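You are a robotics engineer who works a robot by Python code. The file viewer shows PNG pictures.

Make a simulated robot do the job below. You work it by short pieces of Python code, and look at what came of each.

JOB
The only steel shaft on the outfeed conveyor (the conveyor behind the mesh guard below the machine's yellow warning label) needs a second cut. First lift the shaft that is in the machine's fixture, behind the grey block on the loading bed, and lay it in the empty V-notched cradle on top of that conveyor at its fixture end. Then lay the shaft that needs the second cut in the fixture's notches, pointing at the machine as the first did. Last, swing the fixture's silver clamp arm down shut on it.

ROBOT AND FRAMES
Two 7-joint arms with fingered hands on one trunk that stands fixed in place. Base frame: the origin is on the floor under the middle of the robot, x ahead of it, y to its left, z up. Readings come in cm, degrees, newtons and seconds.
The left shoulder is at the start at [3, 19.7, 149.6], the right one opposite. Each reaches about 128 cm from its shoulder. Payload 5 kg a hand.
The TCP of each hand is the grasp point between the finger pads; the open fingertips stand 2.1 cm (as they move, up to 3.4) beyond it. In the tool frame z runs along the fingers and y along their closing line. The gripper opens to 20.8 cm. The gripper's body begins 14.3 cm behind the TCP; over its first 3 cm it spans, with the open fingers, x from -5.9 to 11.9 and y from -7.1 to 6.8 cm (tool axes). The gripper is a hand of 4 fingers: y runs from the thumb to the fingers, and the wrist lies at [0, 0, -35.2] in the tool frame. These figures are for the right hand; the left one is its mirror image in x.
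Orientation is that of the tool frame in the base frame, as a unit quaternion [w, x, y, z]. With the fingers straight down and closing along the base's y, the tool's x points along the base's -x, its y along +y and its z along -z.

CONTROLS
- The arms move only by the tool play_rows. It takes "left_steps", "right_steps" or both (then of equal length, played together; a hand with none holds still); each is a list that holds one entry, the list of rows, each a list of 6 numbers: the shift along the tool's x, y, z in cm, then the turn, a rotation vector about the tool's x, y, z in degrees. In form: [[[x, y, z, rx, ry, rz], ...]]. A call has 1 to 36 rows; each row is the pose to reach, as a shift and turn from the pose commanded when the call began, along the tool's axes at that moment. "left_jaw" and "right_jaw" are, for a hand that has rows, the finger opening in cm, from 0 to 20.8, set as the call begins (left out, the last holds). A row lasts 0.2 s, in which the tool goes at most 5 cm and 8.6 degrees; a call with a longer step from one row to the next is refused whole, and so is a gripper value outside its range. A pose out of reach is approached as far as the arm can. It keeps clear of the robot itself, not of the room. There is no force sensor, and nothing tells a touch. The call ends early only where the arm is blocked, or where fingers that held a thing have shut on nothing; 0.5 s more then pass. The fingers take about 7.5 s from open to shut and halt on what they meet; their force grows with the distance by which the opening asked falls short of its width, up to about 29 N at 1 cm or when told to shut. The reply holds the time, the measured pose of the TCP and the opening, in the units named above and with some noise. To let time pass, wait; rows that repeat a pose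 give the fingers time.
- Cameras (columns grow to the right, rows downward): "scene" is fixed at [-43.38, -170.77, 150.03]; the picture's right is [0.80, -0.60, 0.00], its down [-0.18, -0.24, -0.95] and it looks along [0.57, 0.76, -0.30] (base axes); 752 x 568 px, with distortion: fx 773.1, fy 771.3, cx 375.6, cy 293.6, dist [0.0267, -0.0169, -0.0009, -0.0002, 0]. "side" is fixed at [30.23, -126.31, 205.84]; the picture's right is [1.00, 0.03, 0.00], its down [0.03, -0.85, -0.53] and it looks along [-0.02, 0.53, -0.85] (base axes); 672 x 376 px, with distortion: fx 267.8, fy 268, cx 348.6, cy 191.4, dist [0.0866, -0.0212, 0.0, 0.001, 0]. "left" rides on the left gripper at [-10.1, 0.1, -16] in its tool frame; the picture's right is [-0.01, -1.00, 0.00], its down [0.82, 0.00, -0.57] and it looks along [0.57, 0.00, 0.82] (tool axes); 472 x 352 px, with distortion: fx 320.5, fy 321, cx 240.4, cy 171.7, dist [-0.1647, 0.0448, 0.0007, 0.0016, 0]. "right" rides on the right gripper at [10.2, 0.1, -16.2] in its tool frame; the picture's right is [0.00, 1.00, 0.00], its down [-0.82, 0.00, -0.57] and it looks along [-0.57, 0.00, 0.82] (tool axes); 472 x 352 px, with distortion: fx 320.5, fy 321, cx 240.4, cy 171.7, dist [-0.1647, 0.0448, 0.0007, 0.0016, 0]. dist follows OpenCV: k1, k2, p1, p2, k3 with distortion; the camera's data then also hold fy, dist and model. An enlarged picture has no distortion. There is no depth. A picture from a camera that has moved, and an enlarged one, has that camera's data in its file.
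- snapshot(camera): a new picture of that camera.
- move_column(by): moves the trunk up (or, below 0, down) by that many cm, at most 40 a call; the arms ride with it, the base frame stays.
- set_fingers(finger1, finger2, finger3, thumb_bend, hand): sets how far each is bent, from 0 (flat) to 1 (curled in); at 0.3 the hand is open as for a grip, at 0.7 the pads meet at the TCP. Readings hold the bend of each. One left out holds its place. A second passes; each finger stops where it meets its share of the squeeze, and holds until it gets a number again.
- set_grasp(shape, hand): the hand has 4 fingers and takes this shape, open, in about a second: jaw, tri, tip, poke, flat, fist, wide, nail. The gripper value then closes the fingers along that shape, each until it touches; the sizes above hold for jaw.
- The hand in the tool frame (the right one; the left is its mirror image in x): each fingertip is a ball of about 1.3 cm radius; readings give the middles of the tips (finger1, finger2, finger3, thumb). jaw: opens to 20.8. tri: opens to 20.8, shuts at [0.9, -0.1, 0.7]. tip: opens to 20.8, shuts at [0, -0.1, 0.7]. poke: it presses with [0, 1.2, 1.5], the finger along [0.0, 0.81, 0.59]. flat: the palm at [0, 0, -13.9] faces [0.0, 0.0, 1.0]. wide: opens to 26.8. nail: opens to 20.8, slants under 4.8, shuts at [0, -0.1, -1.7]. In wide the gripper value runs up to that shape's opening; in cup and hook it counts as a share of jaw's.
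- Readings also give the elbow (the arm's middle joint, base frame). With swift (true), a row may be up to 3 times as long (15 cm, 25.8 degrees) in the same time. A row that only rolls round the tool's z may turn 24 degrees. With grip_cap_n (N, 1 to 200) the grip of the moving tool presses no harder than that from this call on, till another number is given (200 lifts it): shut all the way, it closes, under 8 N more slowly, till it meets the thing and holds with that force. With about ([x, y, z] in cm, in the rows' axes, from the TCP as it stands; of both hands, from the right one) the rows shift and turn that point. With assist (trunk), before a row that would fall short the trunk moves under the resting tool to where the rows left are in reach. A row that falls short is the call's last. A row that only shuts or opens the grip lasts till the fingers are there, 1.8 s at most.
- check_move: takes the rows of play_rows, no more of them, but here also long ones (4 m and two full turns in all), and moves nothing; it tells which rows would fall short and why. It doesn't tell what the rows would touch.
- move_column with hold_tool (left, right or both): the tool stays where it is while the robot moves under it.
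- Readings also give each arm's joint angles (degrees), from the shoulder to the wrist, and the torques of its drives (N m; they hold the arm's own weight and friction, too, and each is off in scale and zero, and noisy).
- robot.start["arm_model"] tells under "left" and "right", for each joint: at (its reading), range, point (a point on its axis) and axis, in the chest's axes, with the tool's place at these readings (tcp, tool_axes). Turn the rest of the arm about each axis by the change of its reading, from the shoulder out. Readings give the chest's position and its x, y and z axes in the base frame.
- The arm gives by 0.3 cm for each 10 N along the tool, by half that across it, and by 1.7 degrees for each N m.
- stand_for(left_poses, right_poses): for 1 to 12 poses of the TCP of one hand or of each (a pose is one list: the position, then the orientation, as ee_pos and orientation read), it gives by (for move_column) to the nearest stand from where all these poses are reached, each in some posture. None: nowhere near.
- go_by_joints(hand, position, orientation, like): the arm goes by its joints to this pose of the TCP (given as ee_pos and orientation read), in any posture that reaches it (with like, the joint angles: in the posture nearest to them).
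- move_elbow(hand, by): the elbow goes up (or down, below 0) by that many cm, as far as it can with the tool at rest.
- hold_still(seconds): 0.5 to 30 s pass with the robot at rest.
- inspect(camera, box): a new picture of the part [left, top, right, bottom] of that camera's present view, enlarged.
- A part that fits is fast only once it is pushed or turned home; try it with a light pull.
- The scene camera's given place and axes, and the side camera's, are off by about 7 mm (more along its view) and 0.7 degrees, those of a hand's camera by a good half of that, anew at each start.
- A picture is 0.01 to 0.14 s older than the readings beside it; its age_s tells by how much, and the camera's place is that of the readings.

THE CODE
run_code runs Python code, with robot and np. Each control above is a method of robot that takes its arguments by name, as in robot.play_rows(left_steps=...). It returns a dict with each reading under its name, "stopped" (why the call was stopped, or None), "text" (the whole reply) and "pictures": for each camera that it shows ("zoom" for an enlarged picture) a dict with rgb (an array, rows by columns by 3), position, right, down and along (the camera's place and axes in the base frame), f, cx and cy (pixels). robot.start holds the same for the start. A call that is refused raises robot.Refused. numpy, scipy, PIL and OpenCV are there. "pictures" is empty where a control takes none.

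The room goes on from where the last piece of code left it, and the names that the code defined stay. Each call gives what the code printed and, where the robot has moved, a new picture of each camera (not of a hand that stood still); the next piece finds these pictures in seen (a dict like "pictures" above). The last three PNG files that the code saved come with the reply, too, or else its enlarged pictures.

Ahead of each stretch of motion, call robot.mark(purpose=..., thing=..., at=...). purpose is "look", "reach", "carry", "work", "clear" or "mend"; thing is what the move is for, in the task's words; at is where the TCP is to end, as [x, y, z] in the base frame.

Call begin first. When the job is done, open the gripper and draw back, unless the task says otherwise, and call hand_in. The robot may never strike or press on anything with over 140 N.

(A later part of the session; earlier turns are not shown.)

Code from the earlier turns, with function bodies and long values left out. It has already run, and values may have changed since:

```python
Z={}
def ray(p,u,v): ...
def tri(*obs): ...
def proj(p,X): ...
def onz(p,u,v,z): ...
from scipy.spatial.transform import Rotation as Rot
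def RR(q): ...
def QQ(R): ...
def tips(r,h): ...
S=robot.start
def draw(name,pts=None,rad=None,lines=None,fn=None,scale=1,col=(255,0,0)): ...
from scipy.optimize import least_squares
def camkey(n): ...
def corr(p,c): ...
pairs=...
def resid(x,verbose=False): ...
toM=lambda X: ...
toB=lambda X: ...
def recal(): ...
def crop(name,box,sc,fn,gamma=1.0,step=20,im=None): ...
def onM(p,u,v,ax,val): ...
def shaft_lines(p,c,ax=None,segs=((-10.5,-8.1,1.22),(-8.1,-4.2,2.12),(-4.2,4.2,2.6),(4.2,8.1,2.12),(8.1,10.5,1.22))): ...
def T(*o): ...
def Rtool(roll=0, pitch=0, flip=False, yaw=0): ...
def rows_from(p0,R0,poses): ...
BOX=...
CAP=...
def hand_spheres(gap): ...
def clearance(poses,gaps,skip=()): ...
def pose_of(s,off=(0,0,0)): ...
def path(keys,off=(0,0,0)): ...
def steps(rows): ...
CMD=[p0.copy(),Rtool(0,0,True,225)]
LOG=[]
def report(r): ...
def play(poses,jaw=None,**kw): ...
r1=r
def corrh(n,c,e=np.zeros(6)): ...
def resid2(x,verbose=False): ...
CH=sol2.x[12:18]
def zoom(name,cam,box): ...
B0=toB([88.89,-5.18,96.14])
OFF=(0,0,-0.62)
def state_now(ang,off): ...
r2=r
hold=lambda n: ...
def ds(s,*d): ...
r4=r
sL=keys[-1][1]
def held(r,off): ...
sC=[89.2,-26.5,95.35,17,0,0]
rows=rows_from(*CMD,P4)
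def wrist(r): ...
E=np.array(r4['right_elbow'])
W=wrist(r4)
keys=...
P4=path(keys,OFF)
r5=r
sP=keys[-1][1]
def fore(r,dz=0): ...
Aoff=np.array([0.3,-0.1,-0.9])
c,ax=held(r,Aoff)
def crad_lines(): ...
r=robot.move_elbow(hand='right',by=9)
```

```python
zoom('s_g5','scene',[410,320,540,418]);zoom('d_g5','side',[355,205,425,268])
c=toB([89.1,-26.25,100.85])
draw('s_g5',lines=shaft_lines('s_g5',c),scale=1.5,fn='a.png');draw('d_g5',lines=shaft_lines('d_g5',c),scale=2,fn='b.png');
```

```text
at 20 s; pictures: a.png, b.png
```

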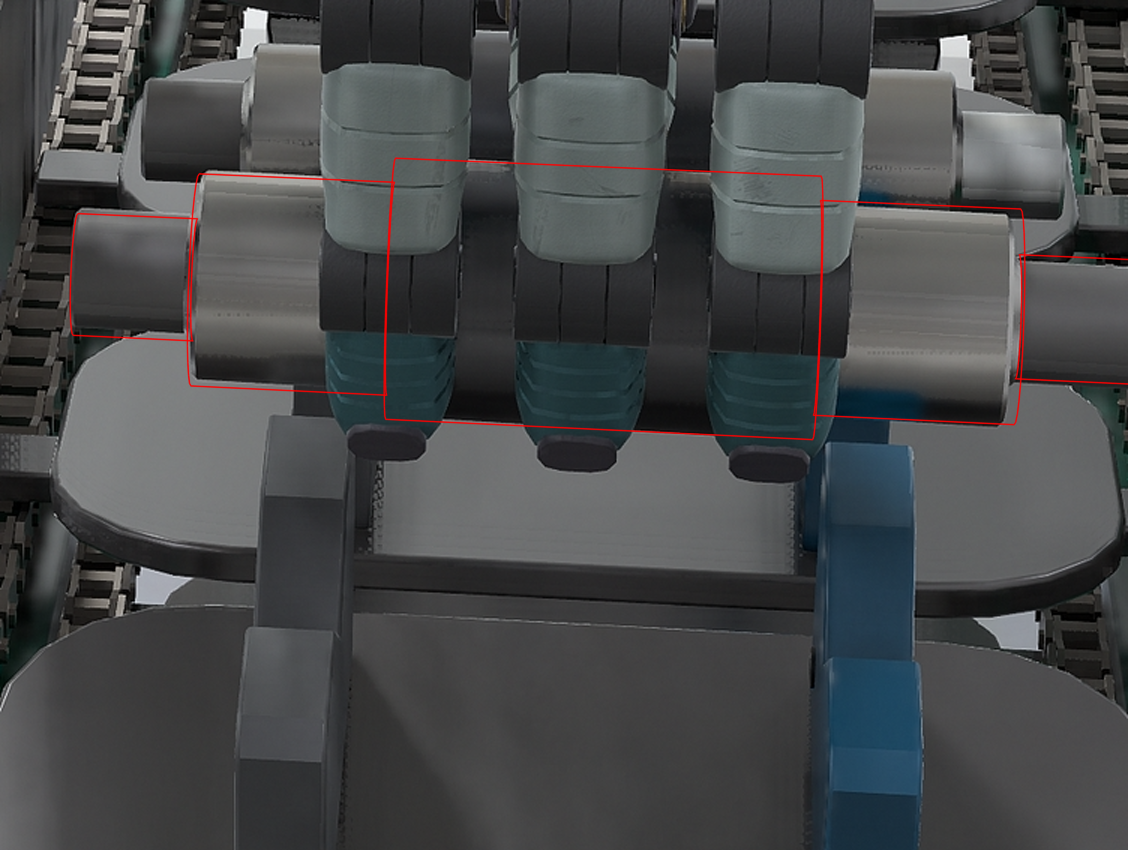

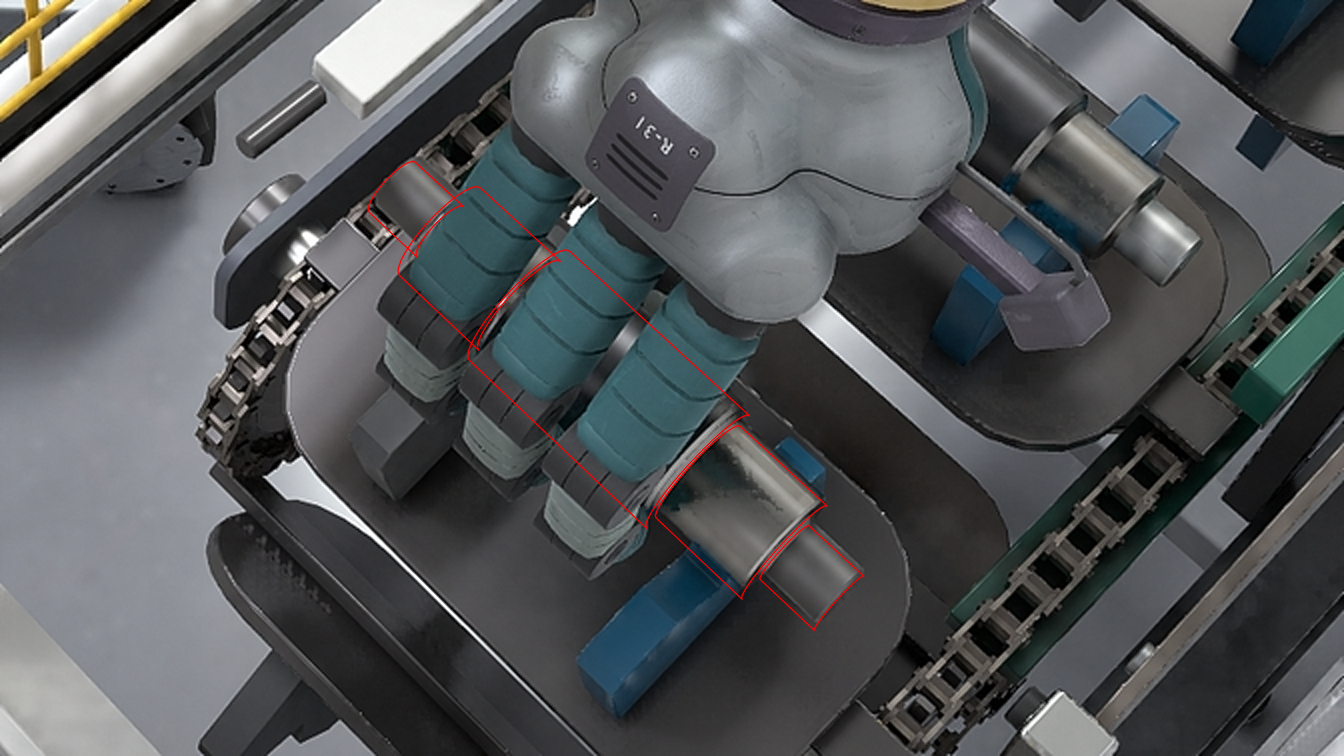

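```python
sC=ds(sP,0.08,-0.24,-5.25)
P5=path([(0,sP),(4,ds(sC,0,-0.1,1.1)),(7,sC)],OFF);print(steps(rows_from(*CMD,P5)))
r=play(P5);r6=r;print(fore(r),toM(held(r,Aoff)[0]))
zoom('s_g6','scene',[410,345,550,450]);zoom('d_g6','side',[355,205,425,268])
c=toB([89.15,-26.47,95.68])
draw('s_g6',lines=shaft_lines('s_g6',c),scale=1.5,fn='a.png');draw('d_g6',lines=shaft_lines('d_g6',c),scale=2,fn='b.png');
```

```text
(np.float64(1.4), np.float64(0.0), 7)
t 22.0 stopped None TCP M [ 89.09 -26.95  94.94] err M [-0.19 -0.03  0.43] rot err M [-0.06  0.04  0.06]
gap 3.99 tips tool [[3.7, 3.15, 0.76], [0.02, 3.19, 0.81], [-3.63, 3.2, 0.77], [-0.02, -3.53, 0.63]] 
tips M [[92.79, -30.18, 95.14], [89.11, -30.24, 95.1], [85.46, -30.24, 95.15], [89.06, -23.76, 93.3]]
q [-100.2, -62.6, -129.3, 82.0, -89.7, 67.7, 136.0] tau [-13.57, 62.39, 25.07, -8.16, -1.57, 2.27, -0.14] elbow M [ 56.94 -37.14 152.96] chest [0.52, -0.68, 148.94]
{'guardR': 5.4, 'guardFar': 29.7} [ 89.39 -26.59  95.77]
at 22 s; pictures: scene, right, side, a.png, b.png
```

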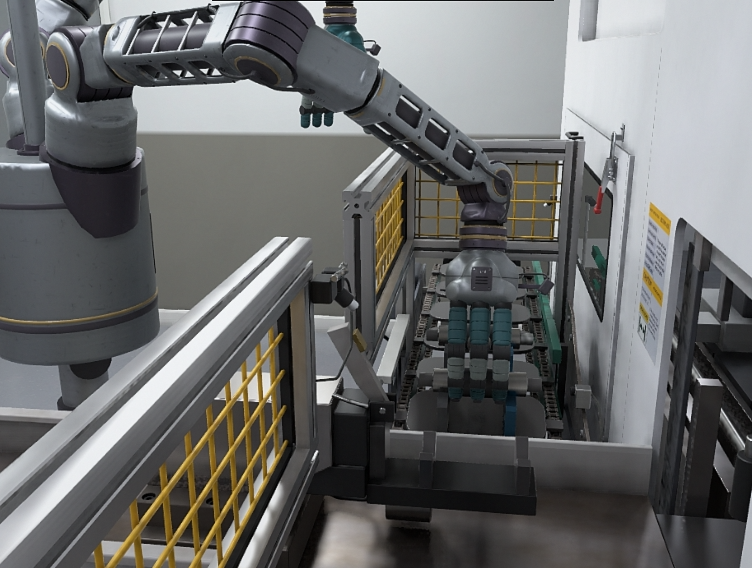

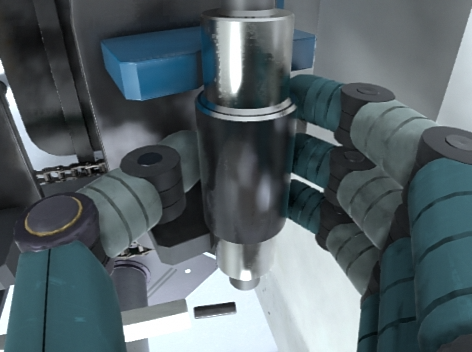

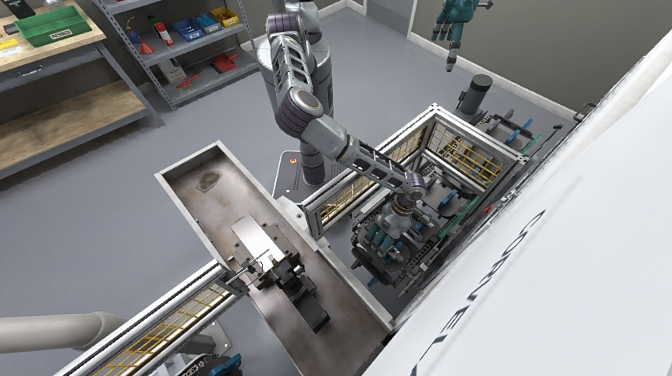

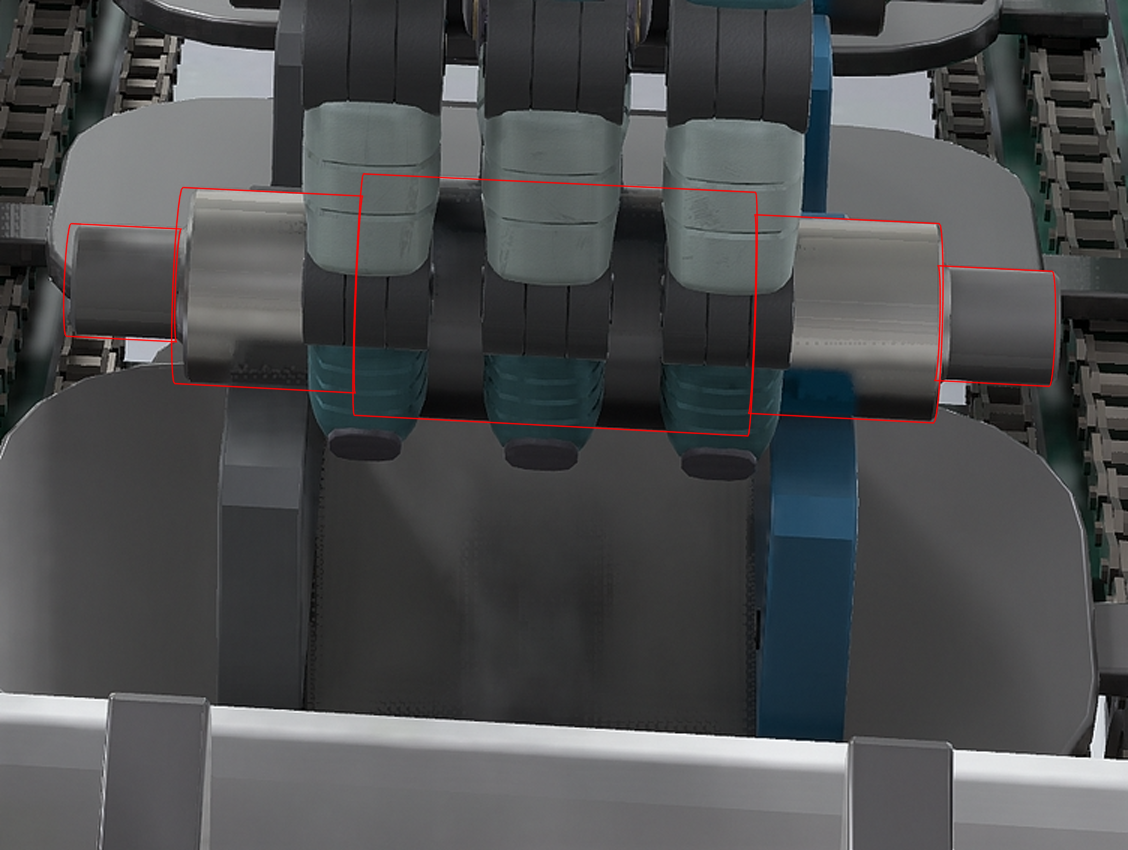

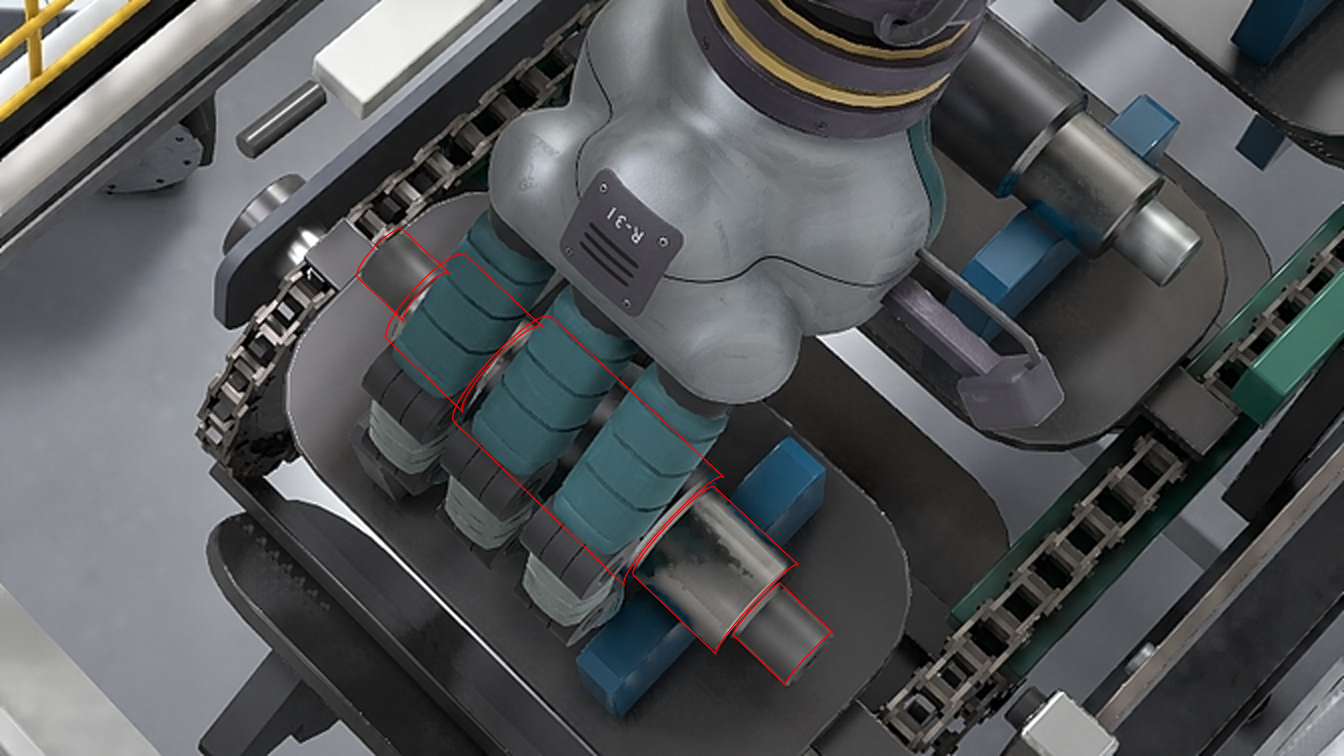

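```python
zoom('s_fa','scene',[350,100,475,194]);zoom('d_fa','side',[350,130,440,205])
E=np.array(r['right_elbow']);W=wrist(r)
gl=[[toB([74.0,v,132.95]) for v in (-49.6,14)]]
draw('s_fa',[toB([74.0,v,132.95]) for v in(-30,-25,-20,-15)],lines=[[W,E]],fn='a.png');draw('d_fa',[toB([74.0,v,132.95]) for v in(-30,-25,-20,-15)],lines=[[W,E]],fn='b.png');
print(toM(W),r['trunk travel left (down, up)'])
```

```text
[ 89.1  -16.62 128.59] [-34.4, 14.6]
at 22 s; pictures: a.png, b.png
```

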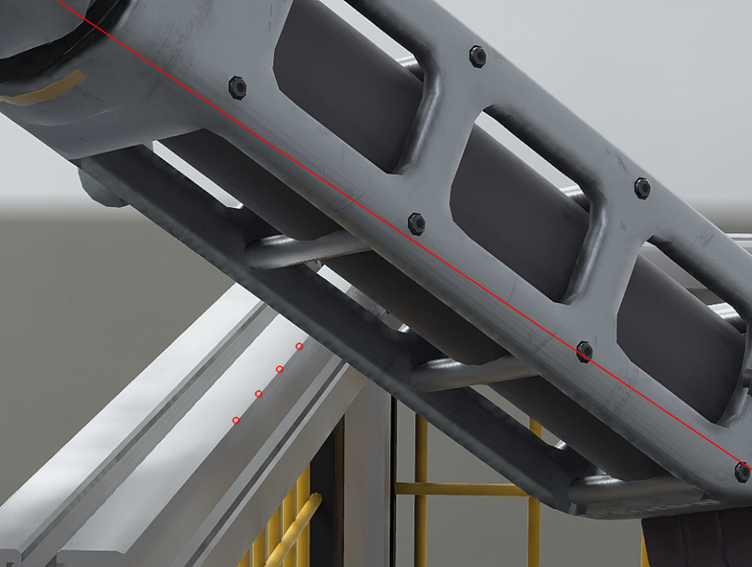

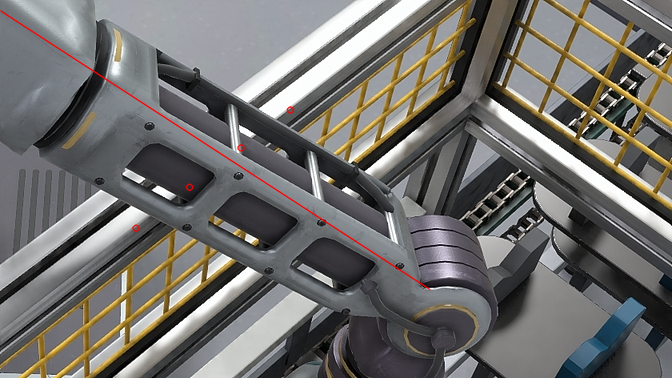

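```python
AM=robot.start['arm_model']['right'];q_at=np.array(AM['at']);PT=np.array(AM['point']);AX=np.array(AM['axis']);RG=np.array(AM['range'])
def fk(q,chest):
    R=np.eye(3);t=np.zeros(3);pts=[]
    for i in range(7):
        pts.append(R@PT[i]+t)
        Ri=Rot.from_rotvec(AX[i]/np.linalg.norm(AX[i])*np.radians(q[i]-q_at[i])).as_matrix()
        t=R@(PT[i]-Ri@PT[i])+t;R=R@Ri
    CA=np.array(r6['chest axes']).T
    return chest+CA@(R@np.array(AM['tcp'])+t),CA@R@np.array(AM['tool_axes']).T,chest+np.array(pts)@CA.T
def perr(q,chest,p,R):
    a,b,_=fk(q,chest);return np.r_[a-p,np.degrees(Rot.from_matrix(b@R.T).as_rotvec())]
mid=RG.mean(1);half=(RG[:,1]-RG[:,0])/2
def ik(p,R,chest,q0,pw=2):
    f=lambda q:np.r_[perr(q,chest,p,R)*2,np.abs((q-mid)/half)**(pw/2)]
    return least_squares(f,q0,xtol=1e-10,ftol=1e-10,max_nfev=300).x
for rr in (S,r1,r2,r5,r6):
    q=np.array(rr['right_joint angles']);ch=np.array(rr['chest position']);p,R,_=fk(q,ch)
    print('obs',q,toM(rr['right_elbow']))
    for pw in(2,4,8):
        qq=ik(p,R,ch,q,pw);print('  ',pw,qq,toM(fk(qq,ch)[2][3]))
```

```text
obs [ -14.7  -29.8  -81.2  112.7  -43.5   58.4 -141.1] [ 17.86 -43.5  185.73]
   2 [ -12.4   -21.32  -85.49  112.7   -33.12   52.71 -149.81] [ 21.01 -38.96 188.9 ]
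   4 [ -16.64  -35.65  -78.41  112.7   -49.74   63.03 -136.08] [ 15.92 -46.72 182.57]
   8 [ -19.76  -43.92  -74.46  112.71  -57.5    70.39 -130.18] [ 13.93 -50.71 177.67]
obs [ -81.1  -51.1 -125.8   63.3  -71.5   67.    93.8] [ 46.85 -46.1  162.47]
   2 [ -81.25  -50.92 -126.25   63.32  -71.12   66.78   93.73] [ 47.25 -46.2  162.54]
   4 [ -77.64  -55.9  -114.24   63.31  -81.25   72.81   95.31] [ 45.98 -48.32 159.32]
   8 [ -76.61  -58.06 -109.69   63.31  -85.2    75.3    95.61] [ 45.56 -49.01 157.88]
obs [ -82.1  -61.1 -124.6   55.2  -77.8   65.3   91.1] [ 47.99 -47.2  154.51]
   2 [ -83.23  -59.75 -128.52   55.23  -74.3    63.54   90.63] [ 48.78 -46.73 155.22]
   4 [ -80.04  -64.19 -116.42   55.22  -85.12   69.13   91.73] [ 47.38 -48.33 152.32]
   8 [ -79.49  -65.26 -113.82   55.21  -87.47   70.4    91.82] [ 47.1  -48.61 151.61]
obs [ -98.7  -59.6 -125.8   84.4  -88.1   70.8  135.5] [ 55.99 -37.7  155.94]
   2 [-101.78  -56.37 -132.34   84.4   -83.35   66.34  135.13] [ 57.05 -35.86 158.33]
   4 [ -96.92  -61.91 -121.65   84.41  -91.19   73.79  135.52] [ 55.97 -38.65 154.11]
   8 [ -95.42  -64.26 -117.77   84.4   -94.17   76.7   135.38] [ 55.54 -39.51 152.33]
obs [-100.2  -62.6 -129.3   82.   -89.7   67.7  136. ] [ 56.94 -37.14 152.96]
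   2 [-102.33  -60.48 -133.79   82.    -86.36   64.65  135.88] [ 57.72 -35.85 154.45]
   4 [ -97.57  -65.81 -123.26   82.01  -94.28   71.99  135.84] [ 56.4  -38.49 150.35]
   8 [ -96.38  -67.59 -120.21   82.01  -96.65   74.24  135.62] [ 55.99 -39.14 148.99]
at 22 s; pictures: none, as the robot has not moved
```

```python
def fore_q(q,ch):
    pts=toM(fk(q,ch)[2]);E=pts[3];W=pts[5];X=np.array([W+(E-W)*t for t in np.linspace(0,1,60)])
    return {k:round(float(np.linalg.norm(np.maximum(np.maximum(BOX[k][0]-X,X-BOX[k][1]),0),axis=1).min()),1) for k in('guardR','guardFar')}
q6=np.array(r6['right_joint angles']);ch6=np.array(r6['chest position'])
print('now',fore_q(q6,ch6))
for dz in(0,8,12):
    ch=ch6+[0,0,dz]
    for roll in(8,12,16):
        p,R=pose_of([88.9,-5.18,96.14,roll,0,0],OFF)
        q=ik(p,R,ch,q6,3);print(dz,roll,q,fore_q(q,ch))
    p,R=pose_of([90.5,-65.8,105.2,15,0,0],OFF);q=ik(p,R,ch,np.array(r2['right_joint angles']),3);print('   fixture',q,fore_q(q,ch))
```

```text
now {'guardR': 5.6, 'guardFar': 29.8}
0 8 [-111.51  -67.03 -126.16   80.76  -85.71   68.64  144.31] {'guardR': 6.5, 'guardFar': 13.5}
0 12 [-113.79  -67.9  -126.83   79.67  -88.02   72.16  146.32] {'guardR': 6.3, 'guardFar': 11.1}
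0 16 [-116.1   -68.91 -127.61   78.32  -90.09   75.67  147.97] {'guardR': 5.9, 'guardFar': 8.7}
   fixture [ -82.86  -64.66 -118.34   49.15  -80.53   69.51   87.28] {'guardR': 10.8, 'guardFar': 65.2}
8 8 [-112.35  -74.08 -128.23   75.48  -90.16   65.85  143.79] {'guardR': 7.2, 'guardFar': 13.5}
8 12 [-114.56  -74.97 -128.8    74.24  -92.46   69.33  145.8 ] {'guardR': 7.0, 'guardFar': 11.1}
8 16 [-116.83  -76.02 -129.46   72.69  -94.49   72.79  147.42] {'guardR': 6.6, 'guardFar': 8.7}
   fixture [ -85.15  -71.37 -119.12   43.85  -83.84   66.28   86.56] {'guardR': 11.5, 'guardFar': 64.7}
12 8 [-112.9   -77.76 -129.08   72.02  -92.07   64.45  143.01] {'guardR': 7.5, 'guardFar': 13.5}
12 12 [-115.1   -78.68 -129.58   70.69  -94.41   67.89  145.03] {'guardR': 7.2, 'guardFar': 11.1}
12 16 [-117.36  -79.76 -130.17   69.02  -96.45   71.32  146.63] {'guardR': 6.9, 'guardFar': 8.7}
   fixture [ -86.73  -75.24 -118.76   39.6   -85.68   64.94   85.28] {'guardR': 11.7, 'guardFar': 64.0}
at 22 s; pictures: none, as the robot has not moved
```

```python
robot.mark(purpose='clear',thing="the first shaft, laid in the V-notched cradle",at=[float(v) for v in CMD[0]])
r=play(hold(1),8.6);r7=r
zoom('s_g7','scene',[410,345,550,450]);zoom('d_g7','side',[355,205,425,268])
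c=toB([89.25,-26.47,95.68])
draw('s_g7',lines=shaft_lines('s_g7',c),fn='a.png');draw('d_g7',lines=shaft_lines('d_g7',c)+shaft_lines('d_g7',B0),scale=2,fn='b.png');
```

```text
t 24.2 stopped None TCP M [ 89.08 -26.95  94.65] err M [-0.2  -0.03  0.14] rot err M [ 0.11  0.21 -0.08]
gap 8.6 tips tool [[3.71, 5.63, 0.83], [0.02, 5.59, 0.84], [-3.67, 5.58, 0.72], [0.0, -5.77, 0.47]] 
tips M [[92.79, -32.59, 95.48], [89.1, -32.55, 95.47], [85.41, -32.5, 95.6], [89.08, -21.57, 92.52]]
q [-100.4, -63.2, -129.4, 81.2, -89.6, 67.6, 135.5] tau [-9.89, 52.2, 17.51, -7.06, -1.18, 1.42, -0.03] elbow M [ 56.96 -37.05 152.27] chest [0.5, -0.45, 149.01]
at 24 s; pictures: scene, right, side, a.png, b.png
```

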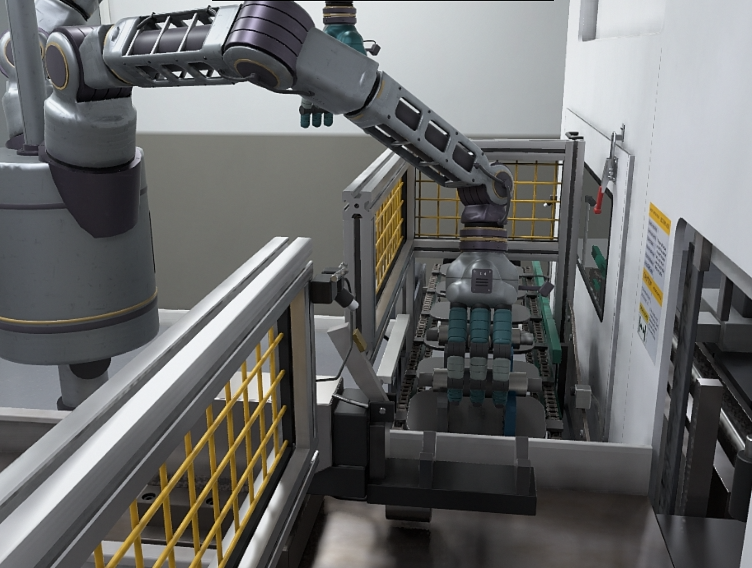

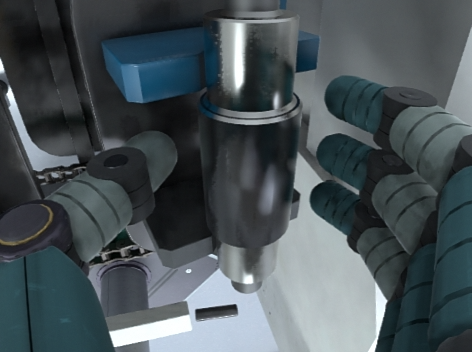

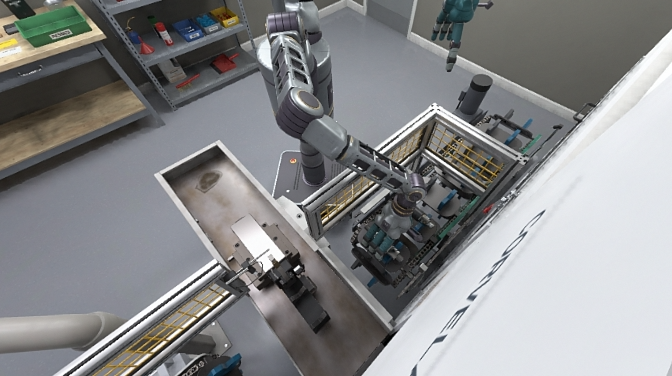

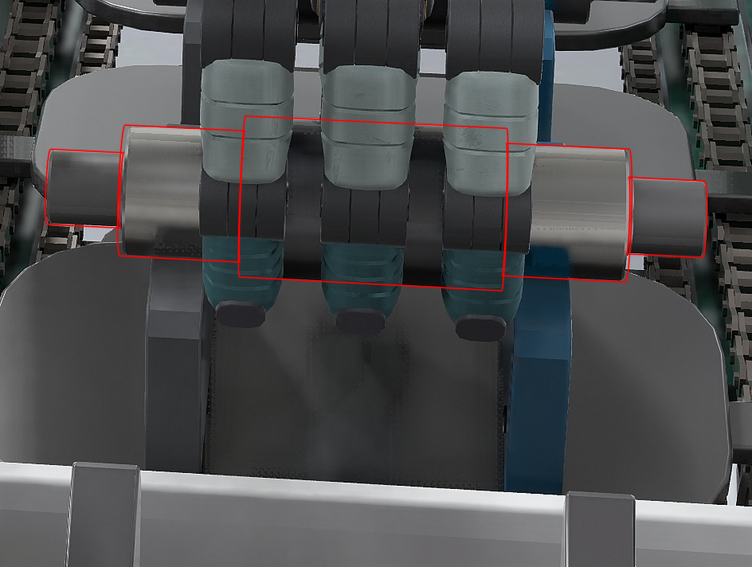

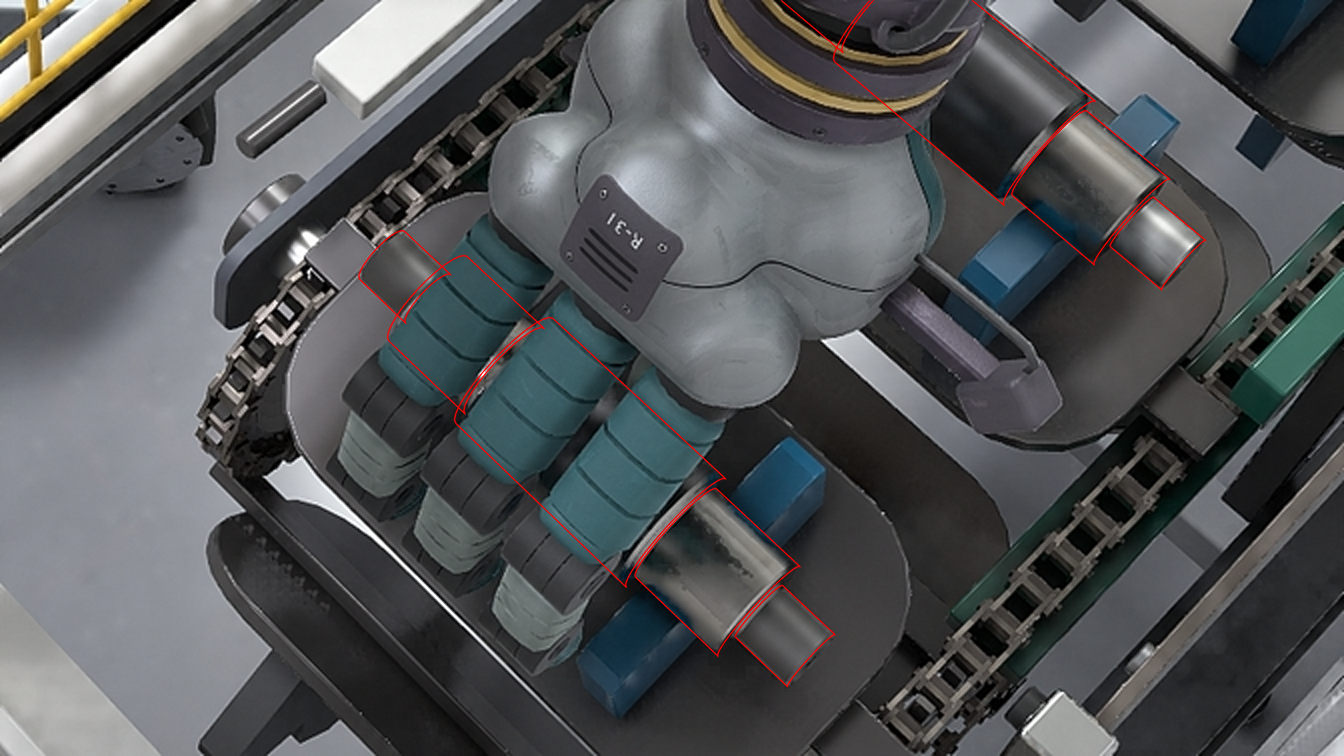

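```python
def hand_spheres(gap):
    g=gap/2+1.3;Sx=[]
    def finger(x,y0,y1,zt,r):
        a=np.array([x,y0,-14.]);b=np.array([x,y1,zt]);s=np.sign(y0);bulge=np.interp(gap,[0,10,20.8],[3.0,3.2,1.9])
        for t in np.linspace(0,1,14): Sx.append([*(a+(b-a)*t+np.array([0,s*bulge*np.interp(t,[0,.48,.8,1],[0,1,.62,0]),0])),r+0.35*(0.15<t<0.88)])
    for x in(-3.7,0,3.7):finger(x,5.8,g,0.8,1.45)
    finger(0,-4.5,-g-0.2,0.6,1.65)
    for x in(-3.5,0,3.5):
        for y in(-4.5,0,4.5):
            for z in(-16.5,-19.5):Sx.append([x,y,z,3.0])
    for z in(-23,-26,-29):Sx.append([0,0,z,4.7])
    Sx.append([0,0,-35.2,6.3]);Sx.append([10.8,0,-17,2.4]);Sx.append([7.5,0,-18,1.5])
    return np.array(Sx)
CAP['A']=(np.array([80,-26.47,95.68]),np.array([98,-26.47,95.68]),2.58);CAP['B']=(np.array([80,-5.18,96.14]),np.array([98,-5.18,96.14]),2.58)
OFFB=(0,-0.05,-0.27)
s0=state_now((17,0,0),OFFB);sB=[89.15,-5.2,96.05,15,0,0];sBp=ds(sB,0,0.5,5.0)
keys=[(0,s0),(3,ds(s0,0,1.0,5.2)),(6,[89.2,-21.5,104.6,16.5,0,0]),(9,[89.2,-12.5,105.6,15.5,0,0]),(12,[89.15,-5.8,104.2,15,0,0]),(15,sBp)]
P6=path(keys,OFFB);rows=rows_from(*CMD,P6);print(steps(rows))
cl=clearance(P6+[pose_of(sB,OFFB)],8.6);print({k:cl[k] for k in('A','B','guardFar','guardR','wall')})
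chk=robot.check_move(right_steps=[rows_from(*CMD,P6+[pose_of(sB,OFFB)])])['text'];print(chk)
assert chk.startswith('every') and min(v[0] for v in cl.values())>0.6
robot.mark(purpose='reach',thing="the shaft that needs the second cut",at=[float(v) for v in pose_of(sB,OFFB)[0]])
r=play(P6);r8=r;print(fore(r),fore(r,-5))
zoom('s_g8','scene',[415,275,555,380]);zoom('h8','right',[90,0,390,270])
draw('s_g8',tips(r,'right'),1.3,lines=shaft_lines('s_g8',B0),fn='a.png');draw('h8',tips(r,'right'),1.3,lines=shaft_lines('h8',B0),scale=2,fn='b.png');
```

```text
(np.float64(3.35), np.float64(0.38), 15)
{'A': (1.2, 1), 'B': (1.6, 15), 'guardFar': (2.7, 14), 'guardR': (8.5, 10), 'wall': (7.6, 0)}
every row is in reach
right fingertips at the last pose, as now bent (base frame): [[57.8, -73.3, 96.6], [55.2, -70.6, 96.6], [52.5, -68.0, 96.6], [63.0, -62.8, 94.0]]
t 27.7 stopped None TCP M [ 89.05  -5.01 100.93] err M [-0.1  -0.2   0.13] rot err M [-0.19  0.04 -0.07]
gap 8.61 tips tool [[3.71, 5.63, 0.83], [0.02, 5.59, 0.84], [-3.67, 5.58, 0.72], [0.0, -5.77, 0.47]] 
tips M [[92.75, -10.67, 101.6], [89.06, -10.63, 101.58], [85.37, -10.58, 101.7], [89.05, 0.43, 98.96]]
q [-114.4, -65.4, -123.2, 81.3, -88.2, 79.0, 147.7] tau [-13.06, 50.34, 19.71, -5.15, -0.87, 1.5, -0.01] elbow M [ 61.17 -26.78 152.59] chest [0.59, -0.46, 148.93]
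{'guardR': 9.5, 'guardFar': 9.1} {'guardR': 6.2, 'guardFar': 8.9}
at 28 s; pictures: scene, right, side, a.png, b.png
```

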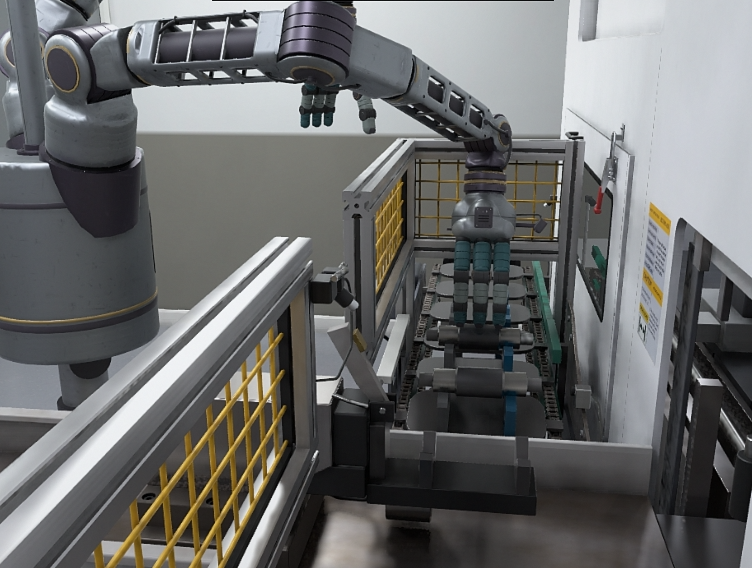

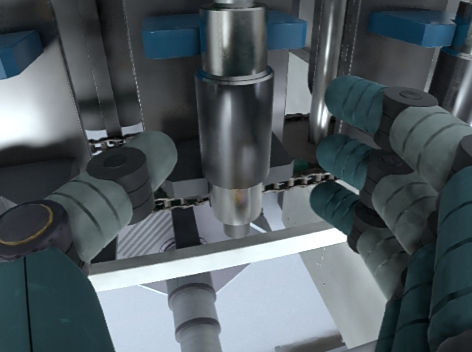

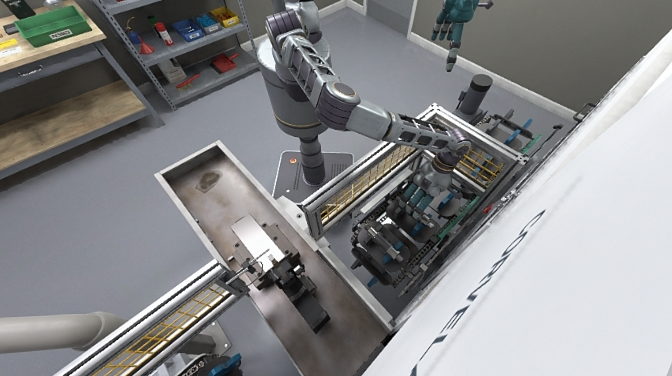

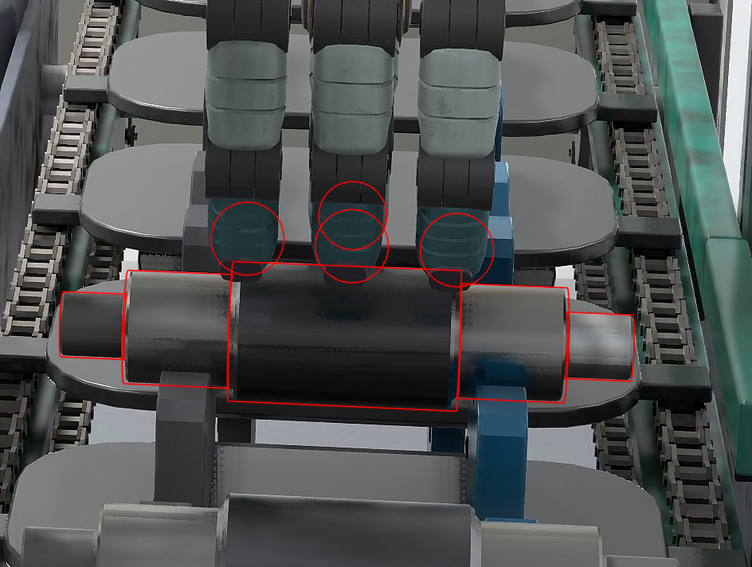

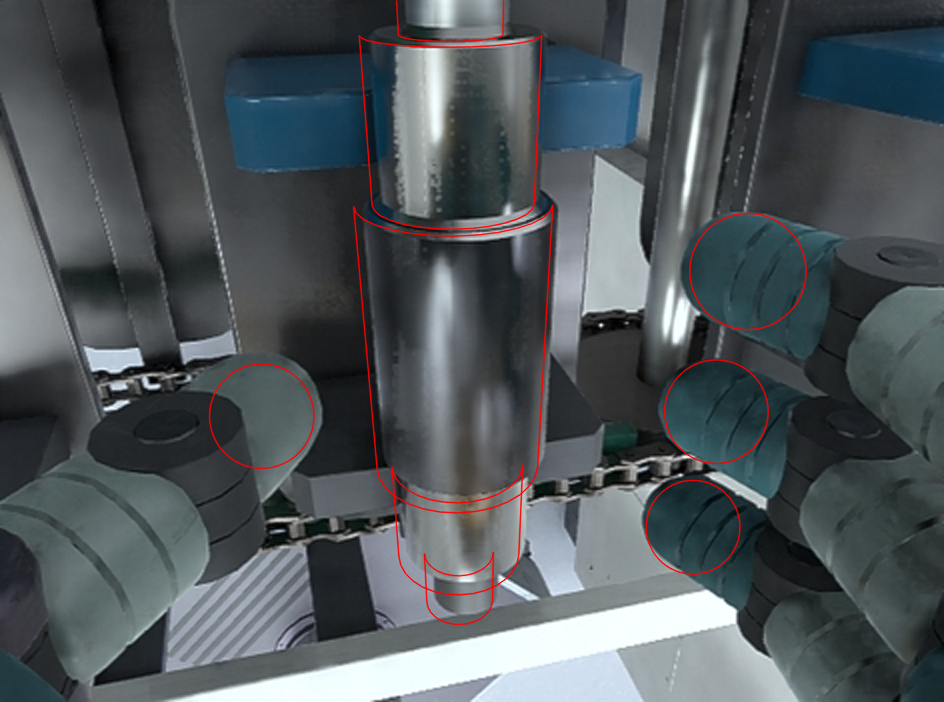

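```python
sB=[89.1,-5.2,96.03,15,0,0]
r=play(path([(0,sBp),(5,sB)],OFFB));r9=r;print(fore(r))
assert r['stopped'] is None and np.linalg.norm(np.array(r['right_ee_pos'])-CMD[0])<0.55
r=play(hold(2),3.0);r10=r;print(fore(r))
zoom('s_g9','scene',[415,275,555,380]);zoom('h9','right',[90,20,390,270])
draw('s_g9',tips(r,'right'),1.3,lines=shaft_lines('s_g9',B0),fn='a.png');draw('h9',tips(r,'right'),1.3,lines=shaft_lines('h9',B0),scale=2,fn='b.png');
print(RR(r['right_orientation']).T@(B0-np.array(r['right_ee_pos'])))
```

```text
t 28.9 stopped None TCP M [88.9  -5.31 96.06] err M [-0.2   0.01  0.28] rot err M [-0.32  0.36 -0.11]
gap 8.61 tips tool [[3.71, 5.63, 0.83], [0.02, 5.59, 0.84], [-3.67, 5.58, 0.72], [0.0, -5.77, 0.47]] 
tips M [[92.61, -10.97, 96.72], [88.92, -10.92, 96.73], [85.23, -10.88, 96.86], [88.9, 0.13, 94.08]]
q [-114.5, -69.0, -125.3, 79.3, -90.6, 76.7, 147.7] tau [-13.53, 51.95, 20.17, -4.29, -0.85, 1.53, 0.06] elbow M [ 61.74 -26.18 149.22] chest [0.59, -0.47, 148.92]
{'guardR': 6.1, 'guardFar': 9.1}
t 30.6 stopped None TCP M [88.92 -5.37 96.03] err M [-0.18 -0.05  0.25] rot err M [-0.4   0.2  -0.13]
gap 4.7 tips tool [[3.71, 3.54, 0.77], [0.02, 3.46, 0.86], [-3.69, 3.55, 0.77], [-0.05, -3.65, 0.51]] 
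tips M [[92.62, -8.99, 96.21], [88.93, -8.93, 96.12], [85.22, -8.99, 96.24], [88.87, -1.98, 94.57]]
q [-114.6, -69.0, -125.3, 79.4, -90.8, 76.7, 147.9] tau [-15.96, 50.61, 21.78, -3.21, 0.14, 1.54, -0.11] elbow M [ 61.74 -26.18 149.22] chest [0.59, -0.5, 148.93]
{'guardR': 6.0, 'guardFar': 9.1}
[-0.03 -0.15 -0.16]
at 31 s; pictures: scene, right, side, a.png, b.png
```

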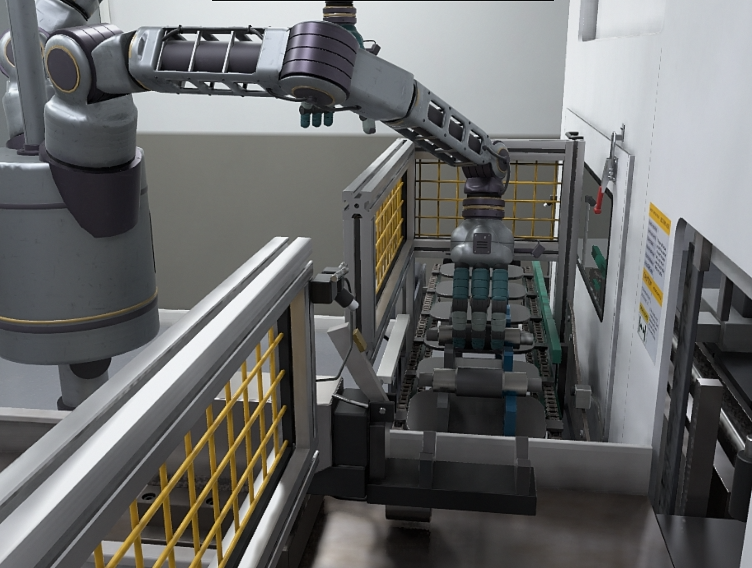

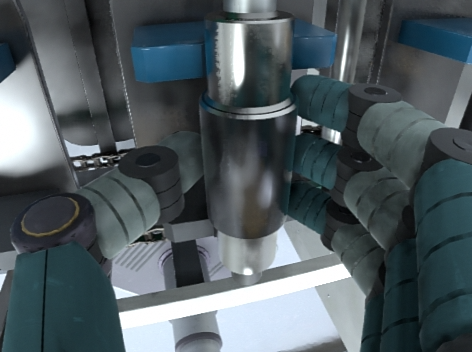

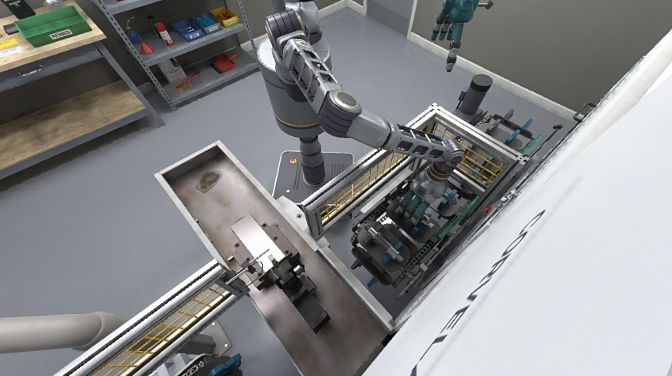

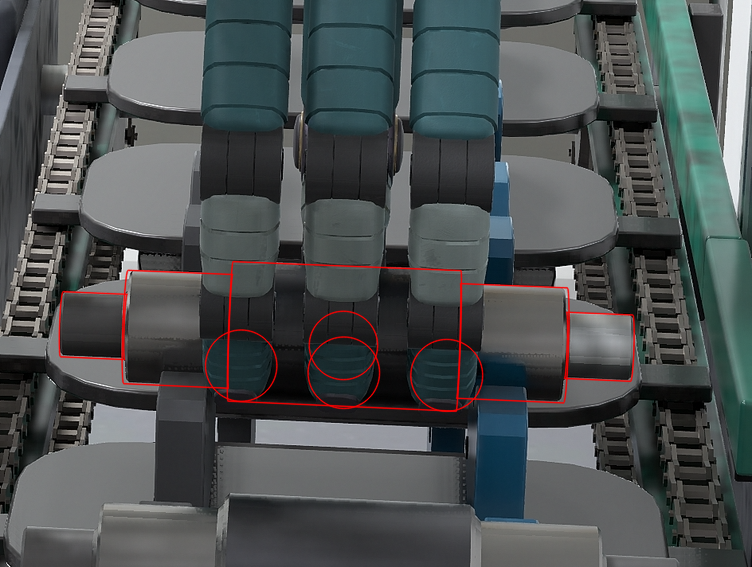

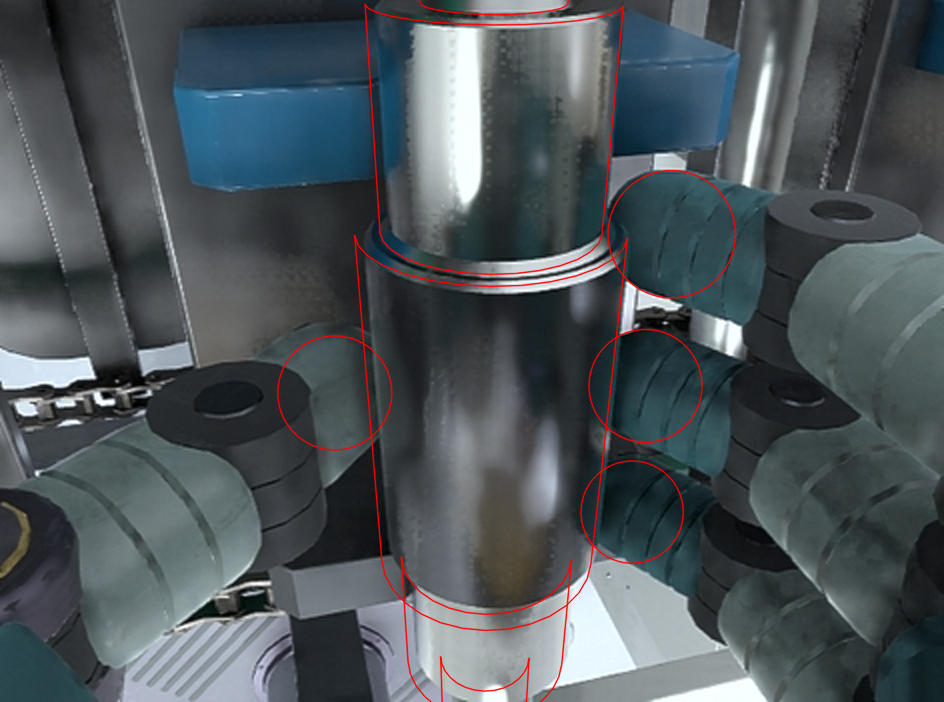

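```python
sF=[89.75,-65.85,105.0,15,0,0]
robot.mark(purpose='carry',thing="the shaft that needs the second cut, to the fixture's notches",at=[float(v) for v in pose_of(sF,OFFB)[0]])
sBl=ds(sB,0,-0.1,3.5)
r=play(path([(0,sB),(2,ds(sB,0,0,0.9)),(5,sBl)],OFFB));r11=r
Boff=np.array([0.0,-0.08,-0.18])
c,ax=held(r,Boff);print(toM(c))
zoom('s_g10','scene',[415,275,555,380]);zoom('h10','right',[90,20,390,270])
draw('s_g10',lines=shaft_lines('s_g10',c,ax),fn='a.png');draw('h10',lines=shaft_lines('h10',c,ax),scale=2,fn='b.png');
```

```text
t 32.5 stopped None TCP M [88.88 -5.51 99.38] err M [-0.22 -0.09  0.1 ] rot err M [-0.22  0.4  -0.11]
gap 4.46 tips tool [[3.76, 3.41, 0.78], [0.02, 3.38, 0.78], [-3.71, 3.37, 0.8], [-0.04, -3.99, 0.62]] 
tips M [[92.63, -9.01, 99.5], [88.89, -8.97, 99.51], [85.16, -8.96, 99.52], [88.83, -1.82, 97.73]]
q [-113.9, -66.3, -123.7, 81.5, -89.1, 78.2, 147.9] tau [-17.87, 65.14, 28.84, -6.67, -1.7, 3.5, -0.07] elbow M [ 61.42 -27.01 151.7 ] chest [0.86, -0.57, 149.04]
[88.88 -5.38 99.53]
at 33 s; pictures: scene, right, side, a.png, b.png
```

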